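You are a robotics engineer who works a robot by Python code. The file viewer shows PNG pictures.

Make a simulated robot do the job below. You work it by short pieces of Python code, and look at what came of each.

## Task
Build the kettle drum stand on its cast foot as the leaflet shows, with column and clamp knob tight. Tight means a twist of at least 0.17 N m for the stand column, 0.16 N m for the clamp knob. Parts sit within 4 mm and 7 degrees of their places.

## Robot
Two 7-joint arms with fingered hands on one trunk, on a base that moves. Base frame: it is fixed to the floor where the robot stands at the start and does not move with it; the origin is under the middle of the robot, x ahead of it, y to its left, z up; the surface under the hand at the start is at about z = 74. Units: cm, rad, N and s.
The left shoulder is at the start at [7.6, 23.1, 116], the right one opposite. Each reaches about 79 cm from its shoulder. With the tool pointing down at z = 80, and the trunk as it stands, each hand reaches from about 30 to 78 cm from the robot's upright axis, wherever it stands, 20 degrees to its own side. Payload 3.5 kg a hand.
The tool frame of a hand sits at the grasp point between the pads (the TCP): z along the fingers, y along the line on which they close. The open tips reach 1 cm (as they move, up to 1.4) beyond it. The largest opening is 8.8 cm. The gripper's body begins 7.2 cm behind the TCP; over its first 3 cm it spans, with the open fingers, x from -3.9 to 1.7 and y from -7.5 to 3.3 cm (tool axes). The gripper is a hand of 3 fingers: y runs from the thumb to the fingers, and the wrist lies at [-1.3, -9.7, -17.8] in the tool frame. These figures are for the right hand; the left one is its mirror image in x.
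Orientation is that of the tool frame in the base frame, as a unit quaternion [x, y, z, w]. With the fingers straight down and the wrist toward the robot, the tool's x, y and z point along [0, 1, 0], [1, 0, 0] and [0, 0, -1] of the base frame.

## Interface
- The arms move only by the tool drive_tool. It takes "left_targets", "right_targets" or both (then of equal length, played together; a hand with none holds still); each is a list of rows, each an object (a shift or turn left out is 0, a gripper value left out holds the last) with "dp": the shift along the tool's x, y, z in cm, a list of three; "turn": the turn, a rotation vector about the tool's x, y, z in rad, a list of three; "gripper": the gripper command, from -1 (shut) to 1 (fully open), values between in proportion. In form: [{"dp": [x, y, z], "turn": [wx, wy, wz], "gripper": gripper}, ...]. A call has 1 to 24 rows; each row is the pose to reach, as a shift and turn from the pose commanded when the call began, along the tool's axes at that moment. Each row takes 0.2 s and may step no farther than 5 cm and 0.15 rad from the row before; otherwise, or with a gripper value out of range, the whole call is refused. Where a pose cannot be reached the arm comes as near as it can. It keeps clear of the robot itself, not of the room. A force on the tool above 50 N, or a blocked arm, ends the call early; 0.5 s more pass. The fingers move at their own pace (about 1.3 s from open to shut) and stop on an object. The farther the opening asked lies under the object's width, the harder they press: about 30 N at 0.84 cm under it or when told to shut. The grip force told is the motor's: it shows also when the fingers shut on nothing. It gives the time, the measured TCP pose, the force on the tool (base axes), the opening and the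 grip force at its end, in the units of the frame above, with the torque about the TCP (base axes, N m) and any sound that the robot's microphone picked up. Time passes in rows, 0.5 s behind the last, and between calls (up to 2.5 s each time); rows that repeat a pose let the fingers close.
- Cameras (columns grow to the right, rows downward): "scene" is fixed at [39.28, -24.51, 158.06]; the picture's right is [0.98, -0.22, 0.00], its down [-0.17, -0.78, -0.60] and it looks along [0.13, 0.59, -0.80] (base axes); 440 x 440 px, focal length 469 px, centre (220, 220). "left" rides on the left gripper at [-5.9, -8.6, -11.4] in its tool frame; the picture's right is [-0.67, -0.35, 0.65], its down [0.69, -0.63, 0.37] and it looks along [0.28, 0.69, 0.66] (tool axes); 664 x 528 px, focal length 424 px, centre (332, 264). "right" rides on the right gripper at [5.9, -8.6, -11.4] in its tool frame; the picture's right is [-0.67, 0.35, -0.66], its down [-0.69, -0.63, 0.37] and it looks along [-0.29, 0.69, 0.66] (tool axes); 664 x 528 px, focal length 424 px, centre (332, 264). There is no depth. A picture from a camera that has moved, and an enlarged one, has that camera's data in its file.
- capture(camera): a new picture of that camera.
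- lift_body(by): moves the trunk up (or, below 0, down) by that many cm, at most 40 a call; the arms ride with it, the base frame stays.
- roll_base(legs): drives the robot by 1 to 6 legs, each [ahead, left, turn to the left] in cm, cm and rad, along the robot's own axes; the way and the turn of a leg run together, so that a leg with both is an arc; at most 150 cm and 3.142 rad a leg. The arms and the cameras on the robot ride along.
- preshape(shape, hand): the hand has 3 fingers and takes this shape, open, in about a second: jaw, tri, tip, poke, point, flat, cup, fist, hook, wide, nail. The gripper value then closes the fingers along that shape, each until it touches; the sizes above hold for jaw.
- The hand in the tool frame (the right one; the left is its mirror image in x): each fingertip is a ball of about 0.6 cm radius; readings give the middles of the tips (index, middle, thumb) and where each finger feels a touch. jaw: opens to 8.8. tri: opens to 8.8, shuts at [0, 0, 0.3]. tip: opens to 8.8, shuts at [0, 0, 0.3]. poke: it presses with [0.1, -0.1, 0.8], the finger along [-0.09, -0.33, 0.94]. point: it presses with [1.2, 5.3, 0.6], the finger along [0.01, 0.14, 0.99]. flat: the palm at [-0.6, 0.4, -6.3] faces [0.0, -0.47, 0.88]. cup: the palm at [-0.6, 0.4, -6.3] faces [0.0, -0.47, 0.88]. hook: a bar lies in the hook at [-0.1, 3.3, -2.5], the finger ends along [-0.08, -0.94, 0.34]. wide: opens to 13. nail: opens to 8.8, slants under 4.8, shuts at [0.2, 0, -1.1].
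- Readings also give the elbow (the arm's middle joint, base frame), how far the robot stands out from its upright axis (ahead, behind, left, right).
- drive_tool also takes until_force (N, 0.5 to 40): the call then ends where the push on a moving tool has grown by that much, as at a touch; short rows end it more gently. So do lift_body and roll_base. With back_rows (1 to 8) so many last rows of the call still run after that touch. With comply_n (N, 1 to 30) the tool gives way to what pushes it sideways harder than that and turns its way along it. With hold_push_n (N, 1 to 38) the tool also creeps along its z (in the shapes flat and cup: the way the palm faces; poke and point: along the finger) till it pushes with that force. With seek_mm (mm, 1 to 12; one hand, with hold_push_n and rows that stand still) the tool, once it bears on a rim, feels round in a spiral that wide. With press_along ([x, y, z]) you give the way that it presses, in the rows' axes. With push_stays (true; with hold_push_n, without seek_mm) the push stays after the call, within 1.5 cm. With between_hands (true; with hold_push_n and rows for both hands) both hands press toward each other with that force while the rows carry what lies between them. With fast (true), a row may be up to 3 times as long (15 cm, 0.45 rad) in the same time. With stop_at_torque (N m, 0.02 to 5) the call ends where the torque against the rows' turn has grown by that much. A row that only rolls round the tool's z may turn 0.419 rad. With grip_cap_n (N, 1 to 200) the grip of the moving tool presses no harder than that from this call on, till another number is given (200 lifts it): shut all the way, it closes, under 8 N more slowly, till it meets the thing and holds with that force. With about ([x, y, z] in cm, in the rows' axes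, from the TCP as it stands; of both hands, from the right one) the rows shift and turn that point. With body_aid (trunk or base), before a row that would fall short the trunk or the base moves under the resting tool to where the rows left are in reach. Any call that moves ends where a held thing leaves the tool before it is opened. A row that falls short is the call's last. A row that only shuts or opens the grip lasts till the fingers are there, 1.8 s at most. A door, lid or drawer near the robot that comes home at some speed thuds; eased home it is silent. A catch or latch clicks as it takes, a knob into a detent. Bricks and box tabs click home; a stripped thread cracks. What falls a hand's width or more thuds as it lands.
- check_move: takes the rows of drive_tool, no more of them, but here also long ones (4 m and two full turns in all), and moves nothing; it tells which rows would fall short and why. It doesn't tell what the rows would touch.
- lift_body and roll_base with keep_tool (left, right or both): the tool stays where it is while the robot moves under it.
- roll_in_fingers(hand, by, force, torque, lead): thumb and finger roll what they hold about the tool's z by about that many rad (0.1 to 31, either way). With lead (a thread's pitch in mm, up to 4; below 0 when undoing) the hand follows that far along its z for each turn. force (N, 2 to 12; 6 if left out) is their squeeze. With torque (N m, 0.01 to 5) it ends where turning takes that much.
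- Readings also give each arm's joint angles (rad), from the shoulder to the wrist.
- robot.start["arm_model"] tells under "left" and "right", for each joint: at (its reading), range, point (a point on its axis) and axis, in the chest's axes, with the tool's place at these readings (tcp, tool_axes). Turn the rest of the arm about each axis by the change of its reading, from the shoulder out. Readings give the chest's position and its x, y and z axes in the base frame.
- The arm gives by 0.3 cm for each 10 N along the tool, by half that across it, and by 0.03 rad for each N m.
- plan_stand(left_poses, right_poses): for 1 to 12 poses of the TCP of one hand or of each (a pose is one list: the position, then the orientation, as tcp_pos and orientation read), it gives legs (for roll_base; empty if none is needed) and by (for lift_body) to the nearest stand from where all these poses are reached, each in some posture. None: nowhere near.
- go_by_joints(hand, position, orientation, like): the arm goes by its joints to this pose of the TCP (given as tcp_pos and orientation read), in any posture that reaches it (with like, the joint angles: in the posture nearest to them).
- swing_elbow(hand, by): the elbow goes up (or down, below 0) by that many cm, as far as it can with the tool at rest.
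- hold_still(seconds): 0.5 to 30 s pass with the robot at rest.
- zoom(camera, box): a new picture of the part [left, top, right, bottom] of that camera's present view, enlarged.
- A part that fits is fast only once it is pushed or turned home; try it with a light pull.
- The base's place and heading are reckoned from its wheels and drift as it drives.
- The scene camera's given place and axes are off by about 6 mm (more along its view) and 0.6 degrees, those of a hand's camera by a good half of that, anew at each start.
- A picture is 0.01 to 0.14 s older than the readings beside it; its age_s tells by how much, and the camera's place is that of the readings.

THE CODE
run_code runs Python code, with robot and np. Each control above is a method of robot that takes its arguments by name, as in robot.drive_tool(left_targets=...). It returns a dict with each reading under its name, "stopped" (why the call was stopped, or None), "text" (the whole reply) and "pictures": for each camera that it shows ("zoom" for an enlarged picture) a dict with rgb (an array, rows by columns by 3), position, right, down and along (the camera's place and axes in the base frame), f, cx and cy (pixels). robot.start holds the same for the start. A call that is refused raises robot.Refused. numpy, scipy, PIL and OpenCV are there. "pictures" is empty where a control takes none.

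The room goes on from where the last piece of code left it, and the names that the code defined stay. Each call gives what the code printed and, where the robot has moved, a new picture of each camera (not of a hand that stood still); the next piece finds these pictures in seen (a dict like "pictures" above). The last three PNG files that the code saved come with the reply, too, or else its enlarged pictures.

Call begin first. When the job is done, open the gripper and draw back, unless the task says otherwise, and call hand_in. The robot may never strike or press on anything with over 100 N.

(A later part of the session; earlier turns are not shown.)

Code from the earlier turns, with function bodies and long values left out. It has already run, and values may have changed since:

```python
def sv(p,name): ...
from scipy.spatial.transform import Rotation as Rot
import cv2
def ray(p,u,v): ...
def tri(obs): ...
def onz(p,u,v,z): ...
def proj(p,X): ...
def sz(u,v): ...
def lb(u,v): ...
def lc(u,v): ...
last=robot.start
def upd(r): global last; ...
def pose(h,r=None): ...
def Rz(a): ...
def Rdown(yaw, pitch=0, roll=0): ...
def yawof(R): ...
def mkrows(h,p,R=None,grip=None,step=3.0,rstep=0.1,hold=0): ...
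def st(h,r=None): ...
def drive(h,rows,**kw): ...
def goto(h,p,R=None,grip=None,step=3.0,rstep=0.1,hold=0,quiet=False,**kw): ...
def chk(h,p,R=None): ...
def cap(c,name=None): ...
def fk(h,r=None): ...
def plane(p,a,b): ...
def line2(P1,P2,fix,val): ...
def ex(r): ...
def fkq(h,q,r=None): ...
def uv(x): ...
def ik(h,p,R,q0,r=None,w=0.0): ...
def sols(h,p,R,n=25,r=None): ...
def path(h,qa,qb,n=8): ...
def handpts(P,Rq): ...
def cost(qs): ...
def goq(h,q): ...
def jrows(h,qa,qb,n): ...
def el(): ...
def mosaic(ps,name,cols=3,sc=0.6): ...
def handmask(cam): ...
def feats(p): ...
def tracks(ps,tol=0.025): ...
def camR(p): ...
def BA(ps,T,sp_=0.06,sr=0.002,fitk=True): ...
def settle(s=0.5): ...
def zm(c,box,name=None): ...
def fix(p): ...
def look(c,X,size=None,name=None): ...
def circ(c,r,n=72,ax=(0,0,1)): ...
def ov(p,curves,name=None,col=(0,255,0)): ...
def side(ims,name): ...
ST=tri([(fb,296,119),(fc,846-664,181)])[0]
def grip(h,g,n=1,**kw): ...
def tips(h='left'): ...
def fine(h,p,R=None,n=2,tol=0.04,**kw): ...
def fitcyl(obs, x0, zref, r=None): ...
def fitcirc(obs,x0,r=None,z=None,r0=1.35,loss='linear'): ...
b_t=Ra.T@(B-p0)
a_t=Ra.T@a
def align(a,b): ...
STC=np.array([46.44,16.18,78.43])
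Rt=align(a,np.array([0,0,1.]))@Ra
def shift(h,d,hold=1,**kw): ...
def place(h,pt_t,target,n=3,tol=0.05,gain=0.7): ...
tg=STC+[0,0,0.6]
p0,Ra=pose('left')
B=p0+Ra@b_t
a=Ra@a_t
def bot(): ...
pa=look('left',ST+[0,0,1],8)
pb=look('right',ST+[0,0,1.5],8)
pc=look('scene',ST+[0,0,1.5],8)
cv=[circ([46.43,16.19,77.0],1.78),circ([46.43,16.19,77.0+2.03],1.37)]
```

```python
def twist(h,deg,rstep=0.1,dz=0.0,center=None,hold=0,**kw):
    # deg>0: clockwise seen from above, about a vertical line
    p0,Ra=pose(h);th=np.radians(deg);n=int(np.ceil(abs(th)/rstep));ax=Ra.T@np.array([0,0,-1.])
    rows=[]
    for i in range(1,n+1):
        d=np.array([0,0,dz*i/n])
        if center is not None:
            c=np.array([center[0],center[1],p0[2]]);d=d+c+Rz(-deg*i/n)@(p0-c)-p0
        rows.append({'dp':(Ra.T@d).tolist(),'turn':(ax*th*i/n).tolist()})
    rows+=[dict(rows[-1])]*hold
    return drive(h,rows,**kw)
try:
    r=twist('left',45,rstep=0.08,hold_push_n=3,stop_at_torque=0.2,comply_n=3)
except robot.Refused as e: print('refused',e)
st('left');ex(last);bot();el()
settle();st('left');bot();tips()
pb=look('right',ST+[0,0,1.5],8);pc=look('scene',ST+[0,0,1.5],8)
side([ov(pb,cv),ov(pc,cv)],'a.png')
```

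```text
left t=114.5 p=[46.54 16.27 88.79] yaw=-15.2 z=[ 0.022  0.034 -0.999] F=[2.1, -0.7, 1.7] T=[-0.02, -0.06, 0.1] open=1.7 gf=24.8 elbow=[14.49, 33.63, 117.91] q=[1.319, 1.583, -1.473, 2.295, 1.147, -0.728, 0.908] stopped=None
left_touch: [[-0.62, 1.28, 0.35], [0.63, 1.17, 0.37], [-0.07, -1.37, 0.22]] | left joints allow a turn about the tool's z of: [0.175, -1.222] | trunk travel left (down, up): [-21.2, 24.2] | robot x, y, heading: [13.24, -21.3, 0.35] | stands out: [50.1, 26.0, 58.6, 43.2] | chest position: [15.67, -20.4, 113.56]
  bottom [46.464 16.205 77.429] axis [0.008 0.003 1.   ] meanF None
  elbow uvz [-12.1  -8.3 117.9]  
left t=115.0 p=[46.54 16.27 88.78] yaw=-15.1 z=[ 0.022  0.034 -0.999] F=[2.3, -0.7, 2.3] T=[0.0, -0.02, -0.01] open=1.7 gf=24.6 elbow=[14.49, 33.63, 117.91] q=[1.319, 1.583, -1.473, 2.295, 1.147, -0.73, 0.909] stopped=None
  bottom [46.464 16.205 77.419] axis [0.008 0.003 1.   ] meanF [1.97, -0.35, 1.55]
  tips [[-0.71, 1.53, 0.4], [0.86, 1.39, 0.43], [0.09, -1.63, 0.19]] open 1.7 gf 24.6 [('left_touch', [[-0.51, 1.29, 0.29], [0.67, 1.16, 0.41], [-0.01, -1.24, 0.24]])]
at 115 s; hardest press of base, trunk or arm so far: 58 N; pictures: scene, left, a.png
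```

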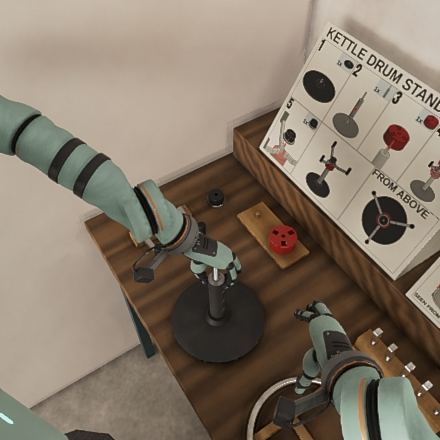

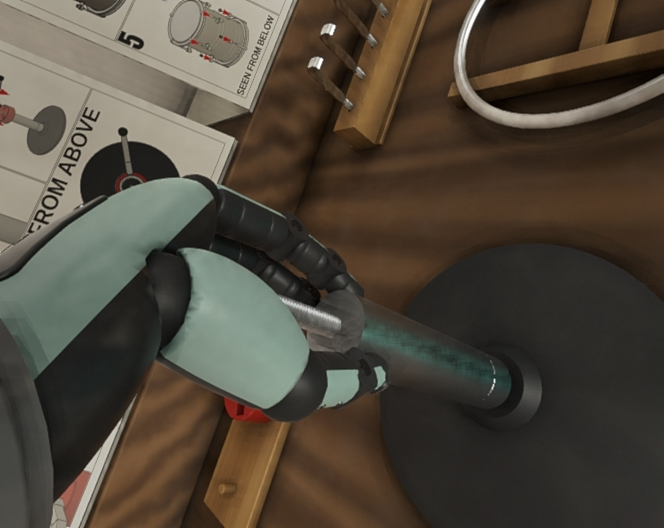

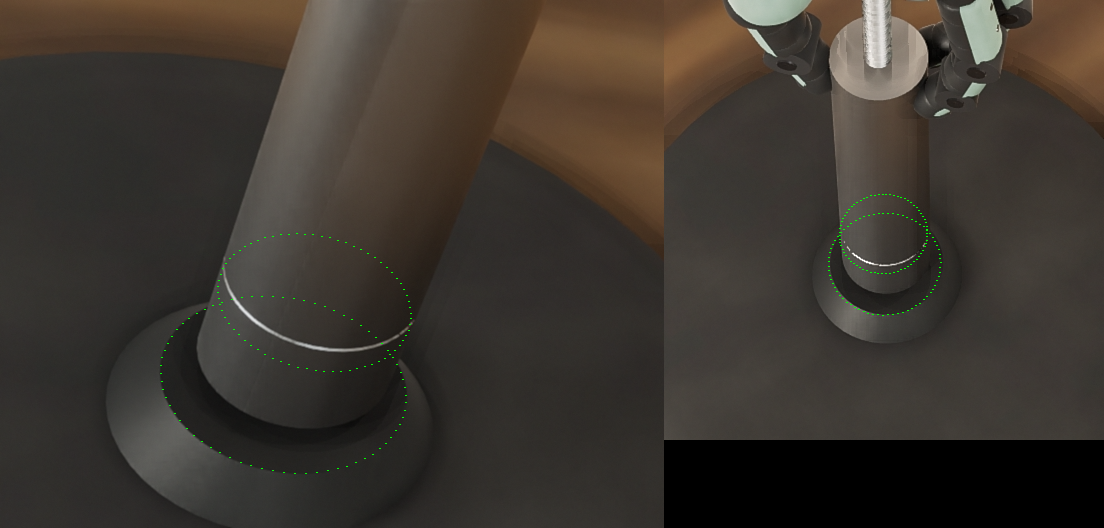

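```python
CEN=np.array([46.57,16.27])
def brief(h='left'):
    p0,Ra=pose(h)
    print(f"  p={p0} yaw={yawof(Ra):.1f} F={last.get(h+'_mean force',last[h+'_contact_force'])} T={last[h+'_torque']} op={last[h+'_opening']} gf={last[h+'_gripper_force']} {last.get('stopped') or ''}", 'LEANT' if 'leant' in last['text'] else '', 'REACH' if 'out of reach' in last['text'] else '', [l for l in last['text'].split('\n') if 'sound' in l or 'heard' in l])
def regrip(z,yaw=50,opening=-0.1,capn=25,cen=None):
    cen=CEN if cen is None else cen
    grip('left',opening)
    r=goto('left',[cen[0],cen[1],z],Rdown(yaw),rstep=0.14,hold=1,quiet=True)
    if r['stopped']: return r
    place_q('left',np.zeros(3),[cen[0],cen[1],z])
    grip('left',-1,grip_cap_n=7)
    r=grip('left',-1,3,grip_cap_n=capn)
    return r
def place_q(h,pt_t,target,n=3,tol=0.07,gain=0.7):
    for i in range(n):
        p0,Ra=pose(h);e=np.array(target)-(p0+Ra@pt_t)
        if np.linalg.norm(e)<tol: break
        shift(h,e*(gain if np.linalg.norm(e)<0.4 else 1))
regrip(88.75);brief();tips();st('left');el()
r=twist('left',85,rstep=0.1,hold_push_n=3,stop_at_torque=0.15,comply_n=3);brief();st('left');el()
settle();brief()
pb=look('right',ST+[0,0,1.5],8);pc=look('scene',ST+[0,0,1.5],8)
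side([ov(pb,cv),ov(pc,cv)],'a.png')
```

```text
p=[46.61 16.05 88.75] yaw=50.2 F=[0.45, -0.41, -0.1] T=[0.01, 0.0, -0.01] op=1.95 gf=17.6    []
  tips [[-0.74, 1.35, 0.28], [0.81, 1.61, 0.34], [-0.04, -1.72, 0.19]] open 1.95 gf 17.6 [('left_touch', [[-0.58, 1.07, 0.32], [0.64, 1.24, 0.3], [0.07, -1.26, 0.2]])]
left t=123.6 p=[46.61 16.05 88.75] yaw=50.2 z=[ 0.008 -0.001 -1.   ] F=[0.2, -1.0, -0.2] T=[0.01, 0.0, -0.01] open=1.95 gf=17.6 elbow=[23.61, 31.85, 114.53] q=[1.389, 1.267, -1.454, 2.363, 1.382, -1.908, 2.651] stopped=None
  elbow uvz [ -4.2 -13.1 114.5]  
  p=[46.34 16.09 88.74] yaw=-34.9 F=[-4.2, -1.0, 1.1] T=[0.03, 0.04, 0.03] op=1.8 gf=24.8    []
left t=127.0 p=[46.34 16.09 88.74] yaw=-34.9 z=[-0.001 -0.007 -1.   ] F=[-4.2, -1.0, 1.1] T=[0.03, 0.04, 0.03] open=1.8 gf=24.8 elbow=[14.93, 33.79, 117.95] q=[1.319, 1.569, -1.463, 2.15, 1.759, -0.609, 0.017] stopped=None
  elbow uvz [-11.7  -8.3 118. ]  
  p=[46.34 16.09 88.73] yaw=-34.9 F=[-4.33, -1.09, 2.01] T=[0.0, -0.02, 0.01] op=1.8 gf=24.6    []
at 128 s; hardest press of base, trunk or arm so far: 58 N; pictures: scene, left, a.png
```

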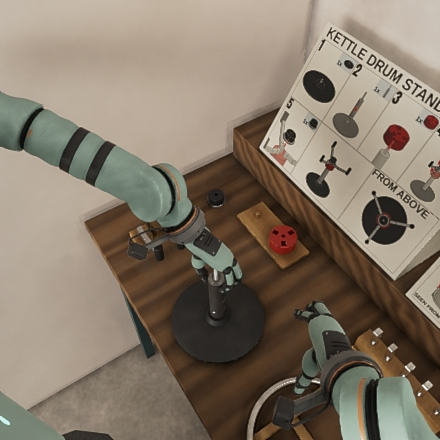

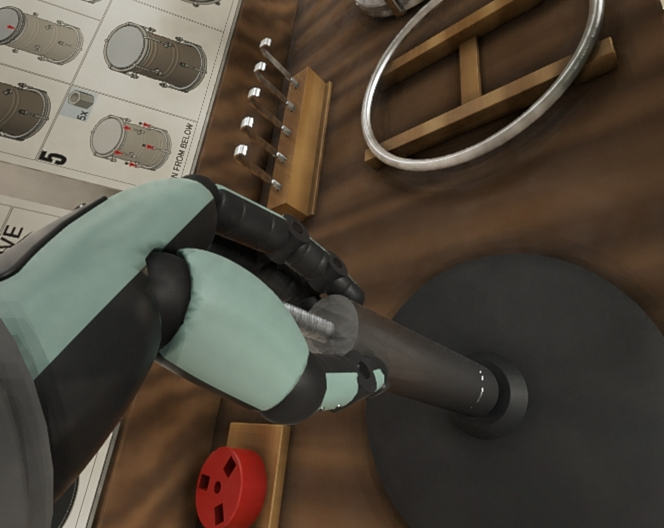

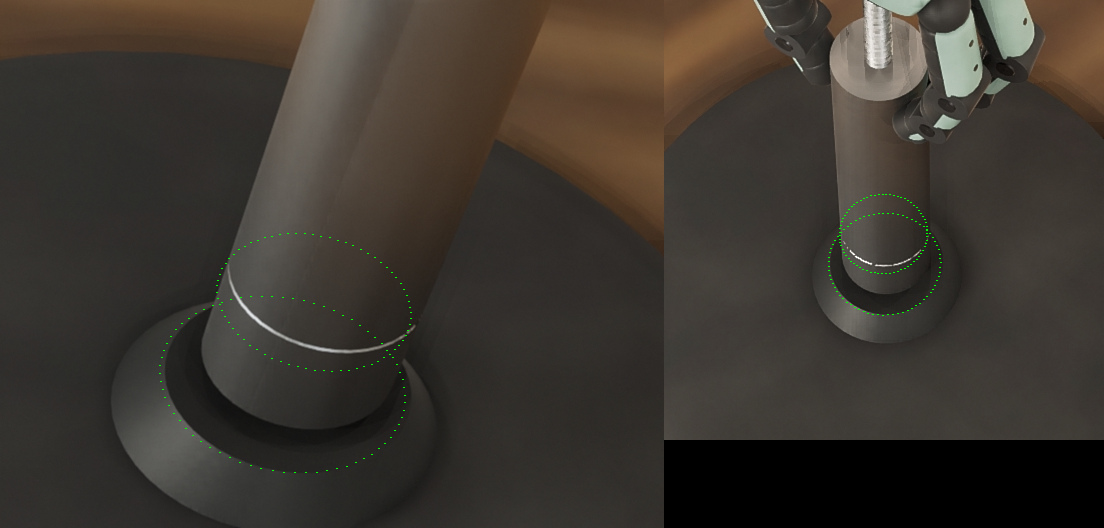

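```python
CEN=np.array([46.48,16.2])
def seamz(p):
    im=np.asarray(p['rgb']).astype(float).min(2)
    ts=np.radians(np.linspace(-150,-50,40));best=[]
    zs=np.arange(78.7,80.0,0.005)
    from scipy.ndimage import map_coordinates
    sc=[]
    for z in zs:
        P=np.array([proj(p,[46.43+1.37*np.cos(t),16.19+1.37*np.sin(t),z]) for t in ts])
        sc.append(map_coordinates(im,[P[:,1]-.5,P[:,0]-.5],order=1).mean())
    return zs[int(np.argmax(sc))]
print('seam',seamz(pb),seamz(pc))
total=130
def stroke(z,deg=85,tq=0.15):
    global total
    r=regrip(z,capn=20)
    if r['stopped']: brief();return r
    y0=yawof(pose('left')[1])
    r=twist('left',deg,rstep=0.1,center=CEN,hold_push_n=3,stop_at_torque=tq,comply_n=2);brief()
    total+=y0-yawof(pose('left')[1])
    return r
for i in range(4):
    r=stroke(88.7)
    if r['stopped'] or 'leant' in r['text']: break
settle();brief()
pb=look('right',ST+[0,0,1.5],8);pc=look('scene',ST+[0,0,1.5],8)
print('seam',seamz(pb),seamz(pc),'total',total)
side([ov(pb,cv),ov(pc,cv)],'a.png')
```

```text
seam 79.56499999999922 79.56499999999922
  p=[46.41 16.36 88.72] yaw=-35.0 F=[0.9, 1.7, 2.3] T=[-0.04, -0.04, 0.03] op=1.8 gf=19.7    []
  p=[46.5  16.15 88.7 ] yaw=-35.1 F=[-1.4, 0.2, 1.9] T=[-0.02, 0.01, 0.03] op=1.83 gf=20.0    []
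  p=[46.59 16.26 88.59] yaw=-35.0 F=[-1.5, 0.2, 2.0] T=[0.0, 0.01, 0.03] op=1.74 gf=19.8    []
  p=[46.39 16.27 88.56] yaw=-35.1 F=[-2.2, -1.4, 1.5] T=[0.05, -0.01, 0.05] op=2.04 gf=19.9    []
  p=[46.39 16.26 88.56] yaw=-34.9 F=[-1.65, -0.39, 1.84] T=[0.01, 0.0, 0.04] op=2.04 gf=20.0    []
seam 79.40499999999936 79.43499999999933 total 469.9030138784789
at 173 s; hardest press of base, trunk or arm so far: 58 N; pictures: scene, a.png
```

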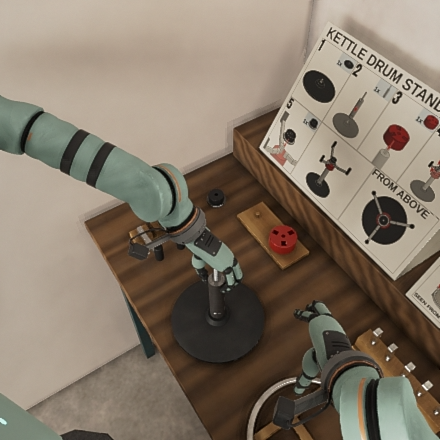

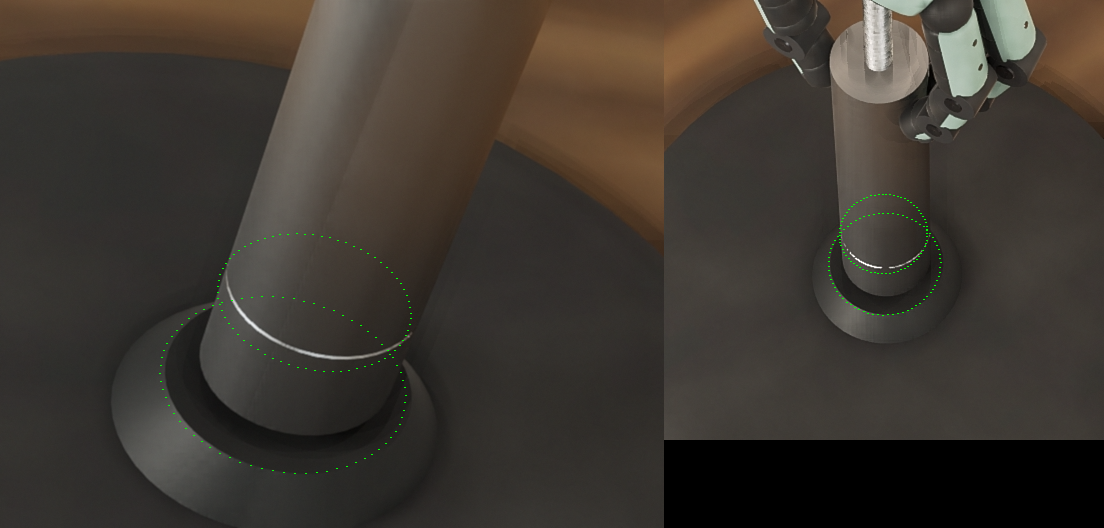

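```python
for i in range(7):
    r=stroke(88.56-0.035*i,tq=0.12)
    if r['stopped'] or 'leant' in r['text']: break
settle();brief()
pb=look('right',ST+[0,0,1.5],8);pc=look('scene',ST+[0,0,1.5],8)
print('seam',seamz(pb),seamz(pc),'total',total)
side([ov(pb,cv),ov(pc,cv)],'a.png')
```

```text
p=[46.52 16.3  88.31] yaw=-35.1 F=[-1.8, 3.3, 2.5] T=[0.02, 0.04, 0.02] op=1.78 gf=20.0    []
  p=[46.42 16.42 88.32] yaw=-35.1 F=[-0.3, -0.2, 2.5] T=[0.03, -0.03, 0.06] op=1.94 gf=20.4    []
  p=[46.49 16.27 88.29] yaw=-35.1 F=[0.4, 1.5, 3.2] T=[0.01, -0.01, 0.02] op=1.82 gf=20.1    []
  p=[46.39 16.24 88.37] yaw=-35.2 F=[-0.5, 1.2, 3.1] T=[0.02, 0.01, 0.04] op=1.96 gf=19.8    []
  p=[46.48 16.11 88.1 ] yaw=-35.0 F=[-2.7, -0.1, 4.2] T=[0.01, 0.02, 0.0] op=1.86 gf=19.8    []
  p=[46.51 16.32 88.39] yaw=-34.8 F=[-1.8, -0.1, 3.4] T=[0.01, 0.02, 0.05] op=1.86 gf=20.1    []
  p=[46.5  16.25 88.18] yaw=-35.1 F=[-2.5, 1.6, 1.9] T=[0.0, 0.02, 0.01] op=1.75 gf=20.0    []
  p=[46.5  16.25 88.18] yaw=-35.1 F=[-2.16, 0.59, 1.83] T=[-0.01, 0.02, 0.01] op=1.75 gf=18.8    []
seam 79.16499999999958 79.16999999999958 total 1063.3445032598406
at 252 s; hardest press of base, trunk or arm so far: 58 N; pictures: scene, left, a.png
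```

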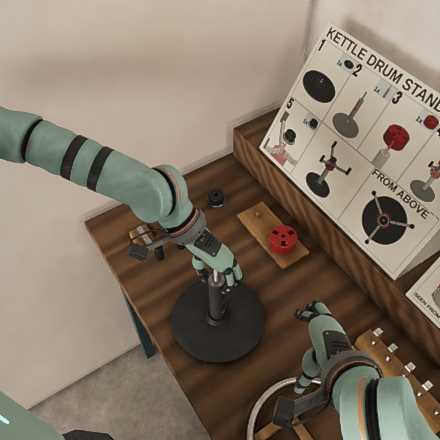

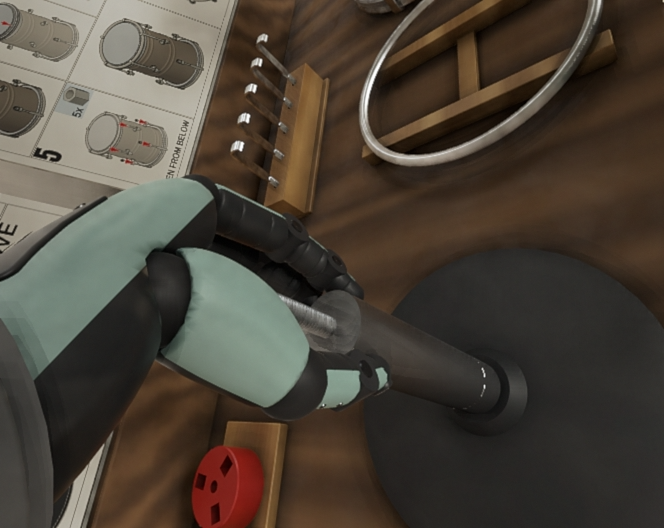

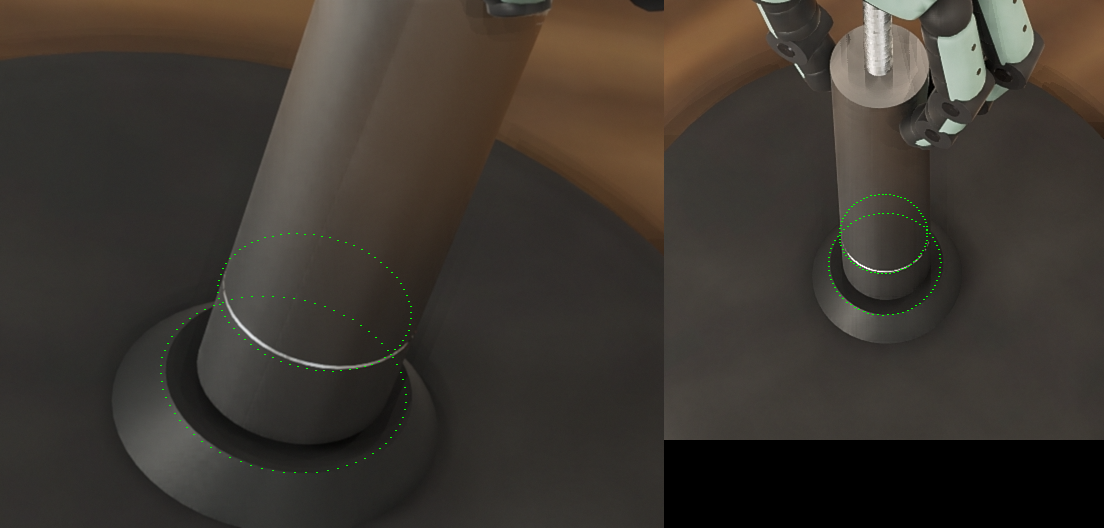

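```python
footref=look('right',[46.4,16.2,76],22)
def stroke(z,deg=85,tq=0.15,rs=0.06,capn=22):
    global total
    r=regrip(z,capn=capn)
    if r['stopped']: brief();return r
    y0=yawof(pose('left')[1])
    r=twist('left',deg,rstep=max(rs,np.radians(deg)/23.9),center=CEN,hold_push_n=3,stop_at_torque=tq,comply_n=2);brief()
    total+=y0-yawof(pose('left')[1])
    return r
for i in range(6):
    r=stroke(88.25-0.035*i,tq=0.12)
    if r['stopped'] or 'leant' in r['text'] or last['left_torque'][2]>0.09: break
settle();brief()
pb=look('right',ST+[0,0,1.5],8);pc=look('scene',ST+[0,0,1.5],8)
print('seam',seamz(pb),seamz(pc),'total',total)
side([ov(pb,cv),ov(pc,cv)],'a.png')
```

```text
p=[46.38 16.24 88.24] yaw=-35.0 F=[-1.5, 0.6, 2.7] T=[0.0, -0.05, 0.01] op=1.8 gf=21.6    []
  p=[46.32 16.34 88.12] yaw=-35.0 F=[1.7, 0.6, 4.5] T=[-0.02, -0.04, 0.03] op=1.74 gf=21.7    []
  p=[46.33 16.19 88.14] yaw=-35.1 F=[-1.7, -0.6, 1.8] T=[-0.01, 0.02, 0.04] op=1.88 gf=22.3    []
  p=[46.45 16.29 88.07] yaw=-35.1 F=[-0.5, -0.7, 2.5] T=[0.03, 0.01, 0.04] op=1.91 gf=22.2    []
  p=[46.39 16.19 88.  ] yaw=23.5 F=[-0.8, 0.7, 2.6] T=[0.06, -0.04, 0.16] op=1.83 gf=21.7 stopped in row 9 (left hand): the torque grew by the amount asked; the commanded pose is now the measured one   []
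  p=[46.39 16.2  88.01] yaw=23.7 F=[-1.55, -0.33, 1.82] T=[0.04, -0.04, 0.13] op=1.83 gf=21.2    []
seam 79.00999999999972 79.0299999999997 total 1428.7836685189764
at 315 s; hardest press of base, trunk or arm so far: 58 N; pictures: scene, left, a.png
```

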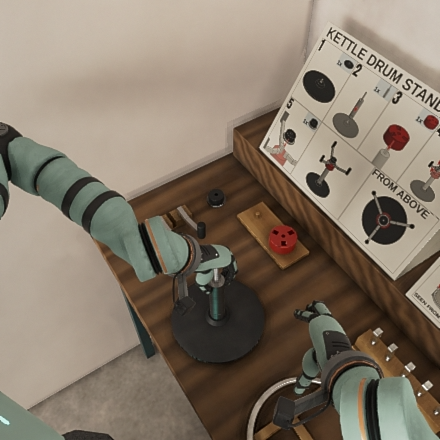

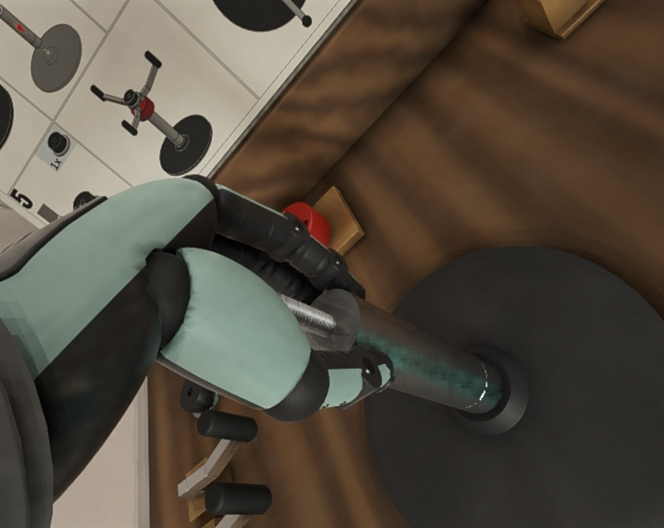

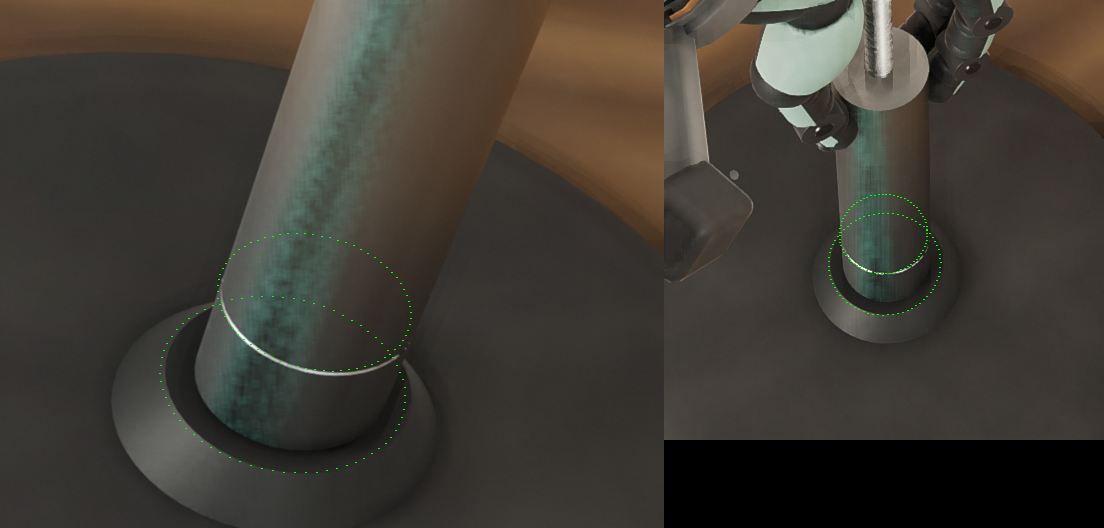

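```python
def avgT(h='left',n=4):
    Ts=[];Fs=[]
    for i in range(n):
        settle();Ts.append(last[h+'_torque']);Fs.append(last[h+'_mean force'])
    return np.mean(Ts,0),np.mean(Fs,0)
grip('left',-1,3,grip_cap_n=35)
print(avgT(),last['left_gripper_force'])
for i in range(10):
    r=twist('left',2.5,rstep=0.015,center=CEN,stop_at_torque=0.12)
    t0=last['left_torque'][2];msg=last['stopped']
    Tq,F=avgT(n=3);print(i,'yaw %.1f'%yawof(pose('left')[1]),t0,Tq,F,msg,[l for l in r['text'].split('\n') if 'sound' in l])
    if Tq[2]>0.255: break
tips()
f2=look('right',[46.4,16.2,76],22)
def enh(p): 
    a=np.asarray(p['rgb']).astype(float);return np.clip((cv2.GaussianBlur(a,(0,0),1.5)-40)*8,0,255).astype('uint8')
side([enh(footref),enh(f2)],'a.png')
```

```text
(array([ 0.075, -0.055,  0.193]), array([-1.598, -0.165,  1.89 ])) 29.9
0 yaw 21.4 0.23 [ 0.04  -0.017  0.2  ] [-2.217 -1.12  -0.097] None []
1 yaw 18.8 0.25 [ 0.06  -0.01   0.167] [-1.407 -2.523  0.097] None []
2 yaw 16.2 0.24 [ 0.023 -0.033  0.21 ] [-1.733 -0.437  1.767] None []
3 yaw 14.0 0.24 [ 0.023 -0.02   0.193] [1.227 2.137 2.533] None []
4 yaw 11.2 0.25 [ 0.017 -0.017  0.223] [-0.603  2.863  2.08 ] None []
5 yaw 8.5 0.1 [ 0.01  -0.003  0.137] [1.677 1.4   2.2  ] None []
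6 yaw 6.1 -0.04 [ 0.01  -0.057  0.05 ] [-3.923 -4.553  0.013] None []
7 yaw 3.6 0.17 [ 0.    -0.003  0.163] [-3.003 -5.493  0.68 ] None []
8 yaw 1.1 0.23 [-0.013 -0.017  0.187] [-2.25  -5.55  -0.023] None []
9 yaw -1.5 0.27 [-0.02  -0.043  0.23 ] [-2.223 -4.71   0.18 ] None []
  tips [[-0.92, 1.29, 0.35], [0.66, 1.59, 0.26], [-0.18, -1.59, 0.17]] open 1.58 gf 30.0 [('left_touch', [[-0.55, 1.03, 0.31], [0.51, 1.38, 0.46], [-0.14, -1.32, 0.19]])]
at 342 s; hardest press of base, trunk or arm so far: 58 N; pictures: scene, left, a.png
```

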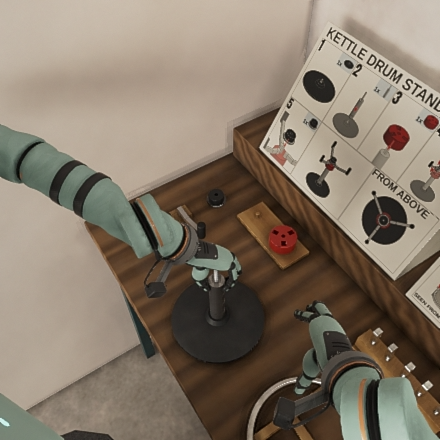

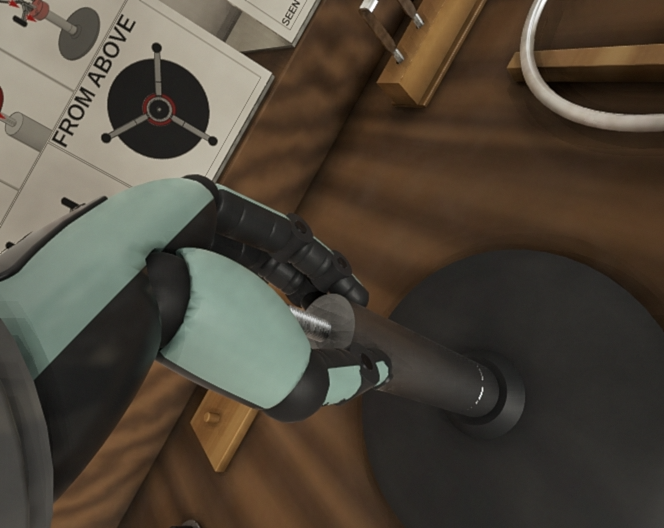

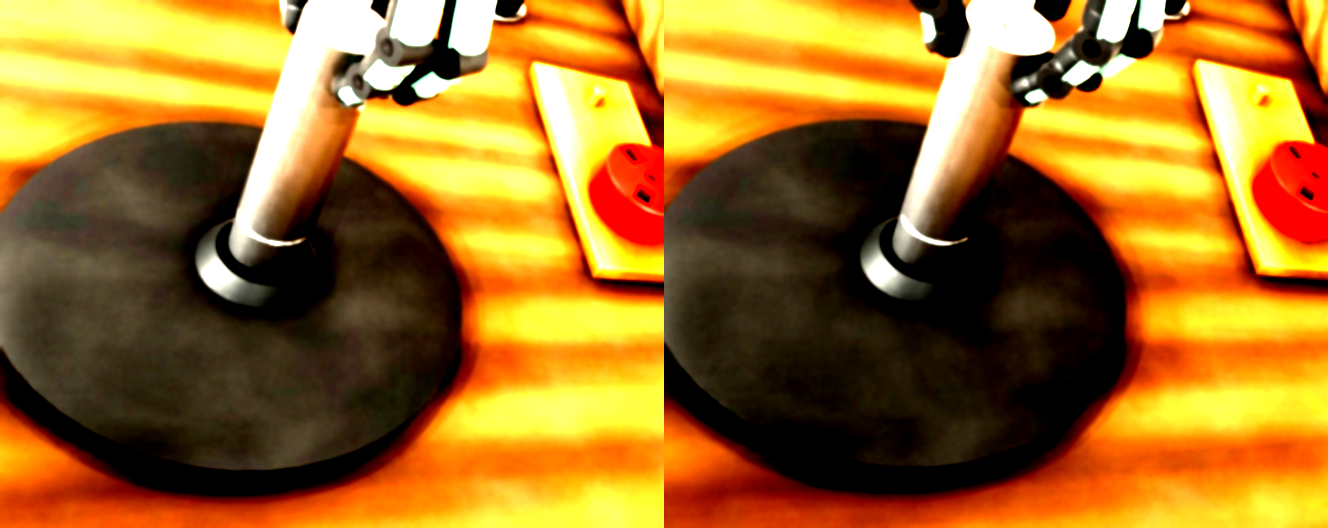

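```python
print(last['text'])
SEEN=set()
def upd(r):
    global last
    if 'left_tcp_pos' in r: last=r
    for l in r.get('text','').split('\n'):
        k=l.split(':')[0]
        known=k.startswith(('left_','right_','t','robot x','stands out','chest','hardest','stops so','stopped in','left joints','right joints')) and not k.startswith('the')
        if not known or 'sound' in l: print('  >>',l)
    return r
grip('left',0.0);brief();print(avgT(n=3))
r=goto('left',[46.48,16.2,98],Rdown(0),step=1.5)
pb=look('right',ST+[0,0,1.5],8);pc=look('scene',ST+[0,0,1.5],8)
print('seam',seamz(pb),seamz(pc))
r=goto('left',[54,22,99],Rdown(20),step=2)
r=goto('left',[63.0,29.5,86],Rdown(25),step=2,hold=2);el()
HB=np.array([63.95,30.25,77.55])
pa=look('left',HB,8);pb=look('right',HB,8);pc=look('scene',HB,8)
side([pa,pb,pc],'a.png')
```

```text
t: 341.6
left_tcp_pos: [46.37, 16.09, 88.08]
left_orientation: [0.716, 0.698, 0.004, 0.003]
left_contact_force: [-2.0, -5.5, -0.2]
left_mean force: [-2.31, -4.9, 0.23]
left_torque: [-0.01, -0.05, 0.26]
left_opening: 1.58
left_gripper_force: 30.0
left_shape: tri
left_fingertips: [[-0.92, 1.29, 0.35], [0.66, 1.59, 0.26], [-0.18, -1.59, 0.17]]
left_touch: [[-0.55, 1.03, 0.31], [0.51, 1.38, 0.46], [-0.14, -1.32, 0.19]]
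left_joint angles: [0.852, 1.464, -0.941, 2.321, 1.122, -1.072, 1.213]
left_elbow: [13.77, 33.66, 111.88]
right_tcp_pos: [53.96, -2.19, 98.23]
right_orientation: [0.16, 0.975, 0.107, -0.113]
right_contact_force: [0.1, 0.4, 0.5]
right_mean force: [0.28, -0.09, 0.04]
right_torque: [-0.02, 0.0, 0.0]
right_opening: 8.75
right_gripper_force: 0.1
right_shape: jaw
right_fingertips: [[0.52, 4.93, 0.21], [-0.93, 5.03, 0.27], [0.09, -5.01, 0.08]]
right_joint angles: [1.485, 0.878, -1.203, 2.039, -2.192, 0.902, -2.573]
right_elbow: [58.9, -44.3, 113.61]
trunk travel left (down, up): [-21.3, 24.1]
robot x, y, heading: [13.24, -21.3, 0.35]
stands out: [50.1, 26.0, 58.3, 43.2]
chest position: [15.6, -20.6, 113.5]
chest axes: [[0.9273, 0.34, -0.1568], [-0.3442, 0.9389, -0.0001], [0.1471, 0.0541, 0.9876]]
hardest press of base, trunk or arm so far: 58 N
stops so far: 1
  p=[46.36 16.06 88.05] yaw=-1.1 F=[0.65, -0.7, -0.37] T=[0.03, -0.04, 0.0] op=4.4 gf=0.1    []
(array([-0.01 , -0.003,  0.   ]), array([ 0.023, -0.14 , -0.157]))
left t=347.2 p=[46.56 16.33 98.09] yaw=-0.6 z=[ 0.001 -0.001 -1.   ] F=[-0.4, 0.5, -0.2] T=[-0.02, -0.01, 0.02] open=4.4 gf=0.0 elbow=[13.0, 33.63, 117.48] q=[1.086, 1.6, -0.846, 2.358, 1.546, -1.201, 1.166] stopped=None
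seam 79.10999999999963 79.0299999999997
left t=348.6 p=[54.19 22.17 98.82] yaw=20.4 z=[-0.003  0.002 -1.   ] F=[0.0, 0.4, -0.7] T=[0.0, 0.01, 0.04] open=4.4 gf=0.0 elbow=[19.03, 33.5, 115.79] q=[1.232, 1.389, -0.927, 2.047, 1.531, -1.485, 1.456] stopped=None
left t=351.0 p=[62.85 29.25 85.99] yaw=24.8 z=[-0.005  0.003 -1.   ] F=[0.1, 0.2, 0.2] T=[0.01, -0.01, 0.01] open=4.39 gf=0.1 elbow=[24.98, 30.59, 107.4] q=[1.105, 1.061, -0.988, 1.471, 1.218, -1.178, 1.169] stopped=None
  elbow uvz [ -3.4 -14.8 107.4]
at 351 s; hardest press of base, trunk or arm so far: 58 N; pictures: scene, left, a.png
```

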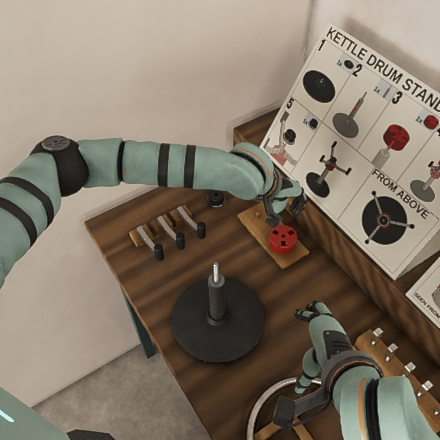

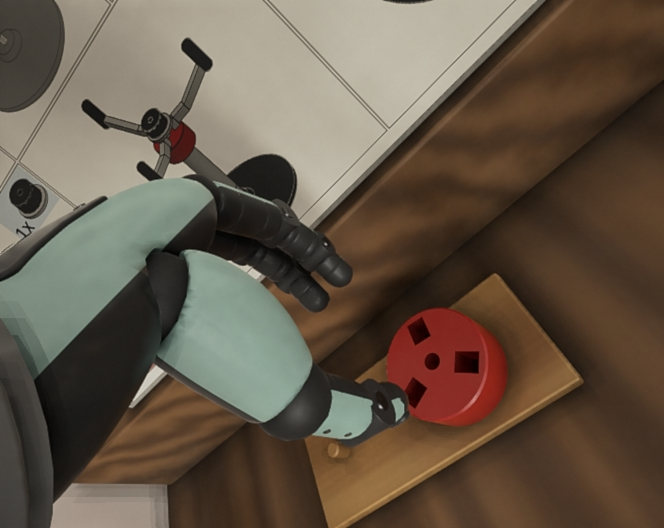

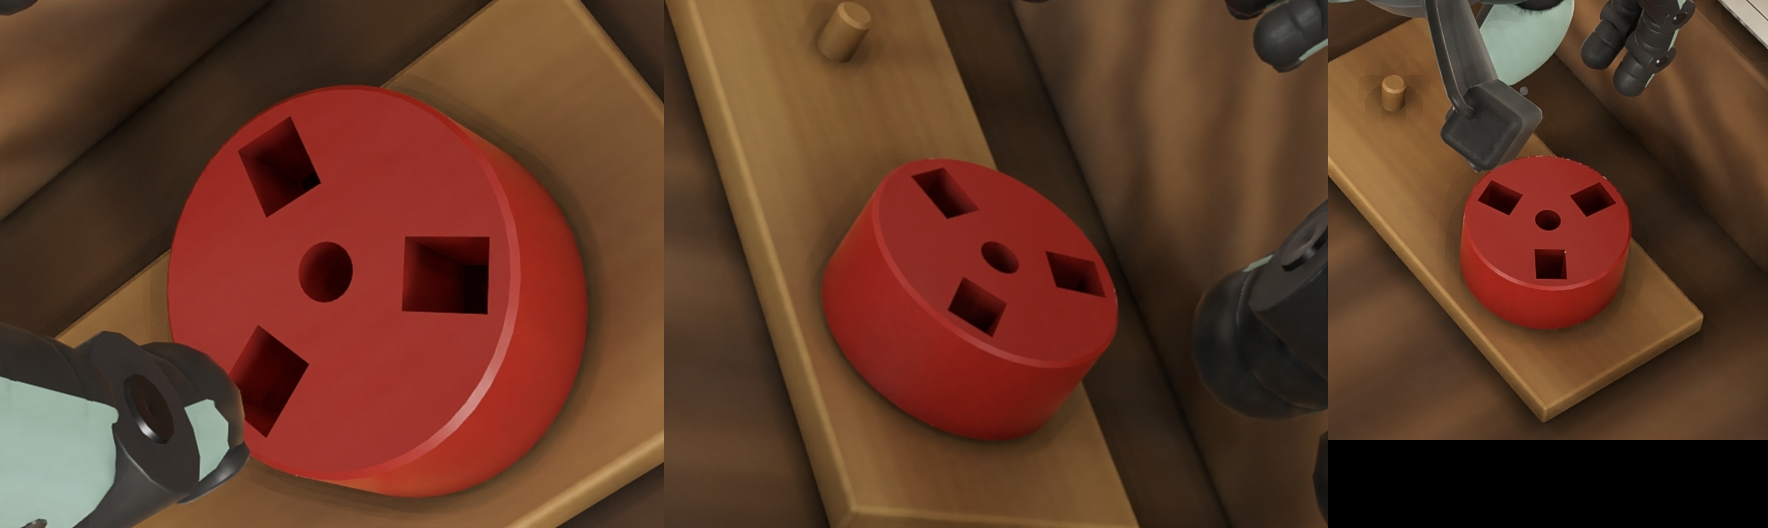

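```python
HB,e=tri([(pa,326,271),(pb,1000-664,257),(pc,1548-1328,220)]);print(HB,e)
def zz(p,pts,z): return np.array([onz(p,u,v,z) for u,v in pts])
hl=onz(pa,326,271,HB[2]);print(hl)
for sq in ([(404,237),(489,237),(488,314),(402,311)],[(239,151),(291,117),(321,182),(267,217)]):
    P=zz(pa,sq,HB[2])-hl;c=P.mean(0)
    print('sock',c,np.linalg.norm(c),np.degrees(np.arctan2(c[1],c[0])),[np.linalg.norm(P[i]-P[i-1]).round(2) for i in range(4)])
print('hole r',np.linalg.norm(zz(pa,[(326,241),(326,302),(299,271),(353,271)],HB[2])-hl,axis=1))
print('rim r',np.linalg.norm(zz(pa,[(168,290),(350,86),(520,280),(350,478)],HB[2]-0.12)-hl,axis=1))
cv=[circ([HB[0],HB[1],75.0],2.7),circ(HB-[0,0,.12],2.7)]
side([ov(pa,cv),ov(pb,cv),ov(pc,cv)],'a.png')
CT0=np.array([46.44,16.19,93.95])
qa_=look('right',CT0-[0,0,3],10);qc_=look('scene',CT0-[0,0,3],10);side([qa_,qc_],'b.png')
```

```text
[63.864 30.184 77.777] [0.096 0.054 0.082]
[63.795 30.251 77.777]
sock [-0.488 -1.816  0.   ] 1.8804640955803602 -105.0267468008473 [np.float64(1.06), np.float64(1.28), np.float64(1.06), np.float64(1.27)]
sock [1.814 0.504 0.   ] 1.8828458015604552 15.524710537189817 [np.float64(1.25), np.float64(1.05), np.float64(1.23), np.float64(1.06)]
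hole r [0.452 0.459 0.458 0.446]
rim r [2.939 2.918 2.915 2.925]
at 351 s; hardest press of base, trunk or arm so far: 58 N; pictures: a.png, b.png
```

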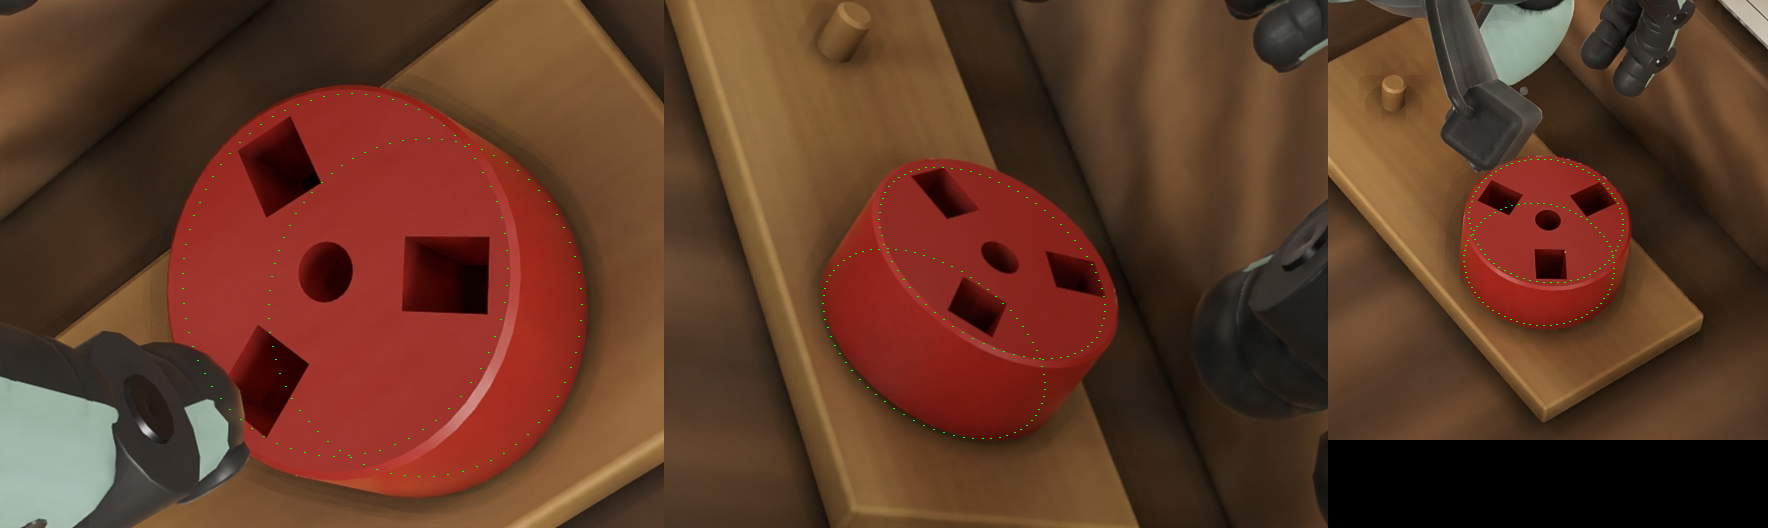

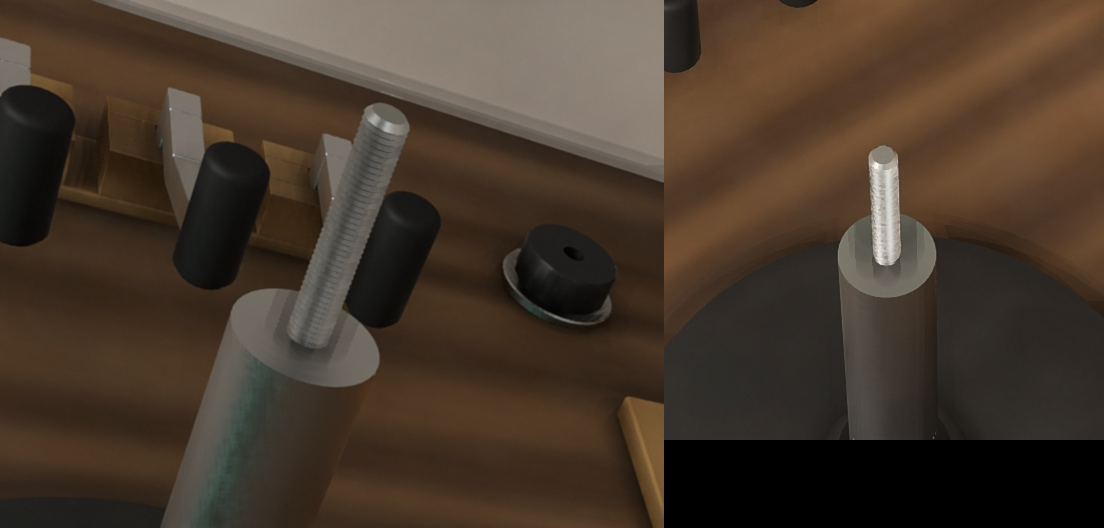

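```python
Sf=fix(cap('scene'));Lf=fix(cap('left'))
print('ledge foot',[uv(onz(Sf,u,v,74)) for u,v in [(234,153),(345,290)]],'hub',uv(HB))
print('ledge foot L',[uv(onz(Lf,u,v,74)) for u,v in [(168,484),(560,158)]])
CT,e=tri([(qa_,386,118),(qc_,882-664,156)]);print('col top',CT,e)
print('shoulder',fitcirc([(qa_,231,320),(qa_,260,364),(qa_,335,386),(qa_,379,358),(qa_,268,290),(qc_,838-664,254),(qc_,887-664,297),(qc_,936-664,254),(qc_,855-664,222),(qc_,920-664,222)],[46.44,16.19,88.8]))
grip('left',0.78)
chk('left',[63.85,30.2,76.9],Rdown(80))
r=goto('left',[63.85,30.2,86],Rdown(80),step=1.5,rstep=0.1);el()
r=goto('left',[63.85,30.2,81],Rdown(80),step=1,hold=2,until_force=4);el();tips()
pa=look('left',HB,12);pb=look('right',HB+[0,0,2],14);pc=look('scene',HB+[0,0,2],14)
side([pa,pb,pc],'a.png')
```

```text
ledge foot [array([40.629,  1.055, 74.   ]), array([ 36.938, -44.497,  74.   ])] hub [ 32.928 -28.693  77.777]
ledge foot L [array([40.365,  1.703, 74.   ]), array([ 40.369, -40.615,  74.   ])]
col top [46.444 16.183 94.248] [0.008 0.008]
shoulder (array([46.474, 16.172, 89.13 ,  1.397]), np.float64(0.022))
every row is in reach
left fingertips at the last pose, as now bent (base frame): [[65.4, 34.6, 76.7], [64.0, 34.9, 76.7], [63.1, 25.8, 76.8]]
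left t=354.5 p=[63.96 30.31 86.12] yaw=79.8 z=[-0.003 -0.006 -1.   ] F=[0.1, 0.1, -0.2] T=[-0.02, 0.01, 0.01] open=7.66 gf=0.1 elbow=[32.35, 25.73, 106.83] q=[1.255, 0.803, -1.038, 1.203, 1.306, -1.913, 2.295] stopped=None
  elbow uvz [  1.8 -21.9 106.8]  
left t=357.1 p=[63.91 30.29 80.83] yaw=79.7 z=[-0.002  0.002 -1.   ] F=[-0.6, -0.1, 0.1] T=[-0.01, 0.03, -0.04] open=7.66 gf=0.1 elbow=[32.61, 24.53, 104.07] q=[1.199, 0.735, -1.072, 1.114, 1.187, -1.782, 2.264] stopped=None
  elbow uvz [  1.7 -23.1 104.1]  
  tips [[-0.61, 4.45, 0.28], [0.69, 4.49, 0.32], [0.01, -4.53, 0.2]] open 7.66 gf 0.1 []
at 357 s; hardest press of base, trunk or arm so far: 58 N; pictures: scene, left, a.png
```

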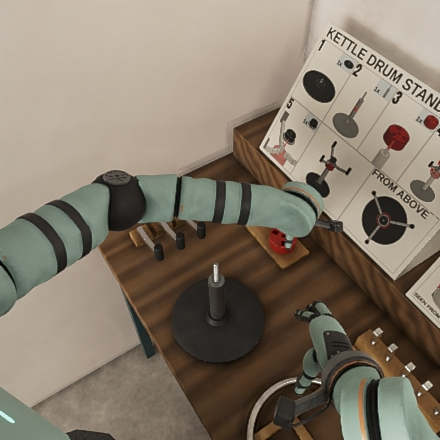

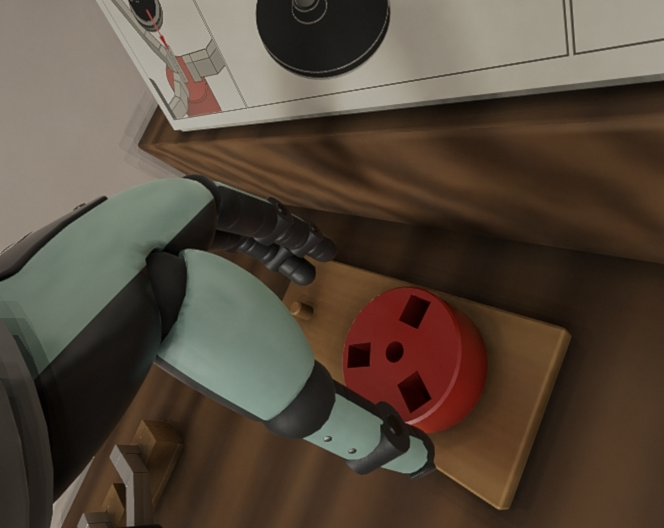

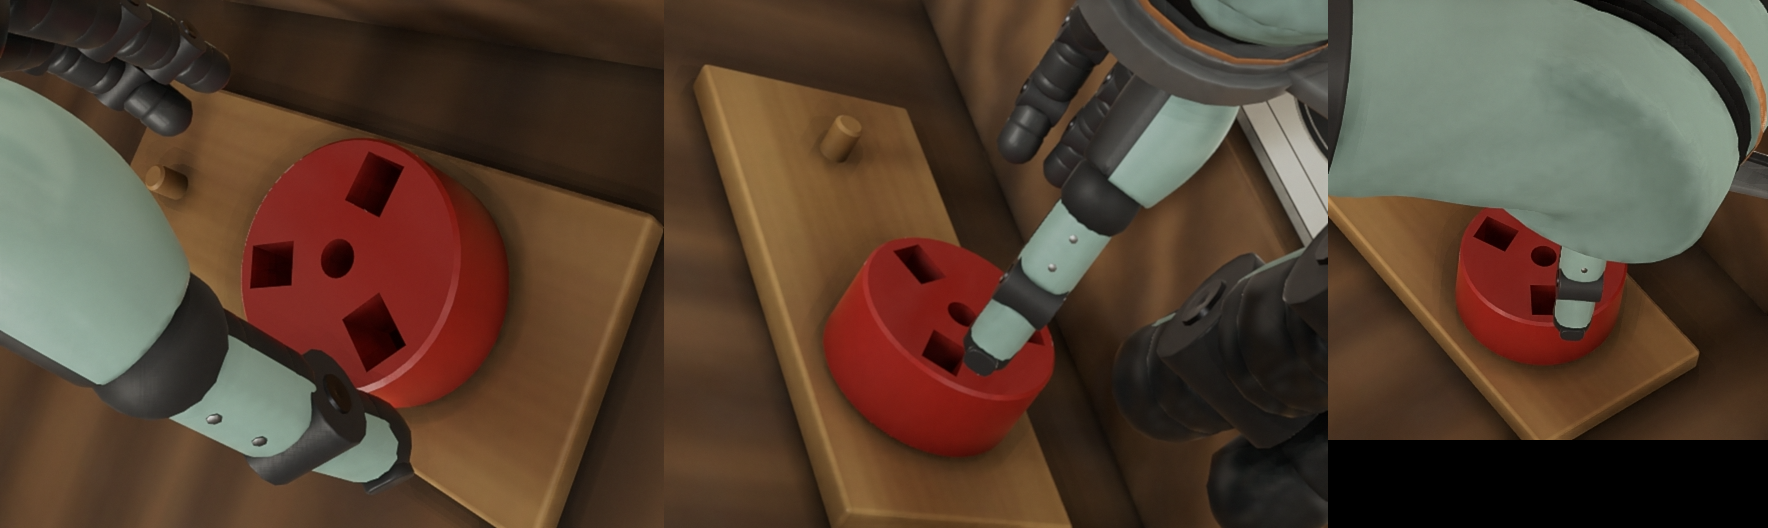

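```python
HB2,e=tri([(pa,337,258),(pb,962-664,314),(pc,1543-1328,256)]);print(HB2,e,onz(pa,337,258,77.65))
def clr(X,h='left'):
    P=fkq(h,last[h+'_joint angles'])[0];ds=[]
    for a,b in ((P[3],P[4]),(P[4],P[5]),(P[5],P[6])):
        t=np.clip((X-a)@(b-a)/((b-a)@(b-a)),0,1);ds.append(np.linalg.norm(a+t*(b-a)-X))
    return round(min(ds),1)
print('forearm to stud',clr(CT))
upd(robot.swing_elbow(hand='left',by=5));el();print('forearm to stud',clr(CT))
hc=np.array([63.87,30.25,0])
r=goto('left',hc+[0,0,79],Rdown(75),step=1,hold=1);print('forearm to stud',clr(CT))
place_q('left',np.zeros(3),hc+[0,0,79])
r=shift('left',[0,0,76.8-pose('left')[0][2]],step=0.4,until_force=3);st('left');el();print('forearm to stud',clr(CT))
pa=look('left',HB,12);pb=look('right',HB+[0,0,2],14);pc=look('scene',HB+[0,0,2],14)
side([pa,pb,pc],'a.png')
```

```text
[63.958 30.274 77.641] [0.05  0.074 0.087] [64.012 30.269 77.65 ]
forearm to stud 10.1
  elbow uvz [  3.2 -23.2 109.2]  
forearm to stud 11.9
left t=358.9 p=[63.9  30.16 79.01] yaw=75.1 z=[ 0.002 -0.    -1.   ] F=[1.0, -0.1, -1.2] T=[-0.01, 0.0, 0.04] open=7.66 gf=0.1 elbow=[33.45, 25.04, 108.36] q=[1.363, 0.798, -1.492, 1.127, 1.316, -1.494, 2.257] stopped=None
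forearm to stud 10.9
left t=362.0 p=[63.85 30.13 76.66] yaw=75.2 z=[ 0.     0.002 -1.   ] F=[0.4, -0.9, 0.4] T=[-0.01, -0.04, 0.0] open=7.66 gf=0.1 elbow=[33.56, 24.25, 106.68] q=[1.328, 0.754, -1.496, 1.061, 1.274, -1.442, 2.241] stopped=None
  elbow uvz [  2.5 -23.7 106.7]  
forearm to stud 9.5
at 362 s; hardest press of base, trunk or arm so far: 58 N; pictures: scene, left, a.png
```

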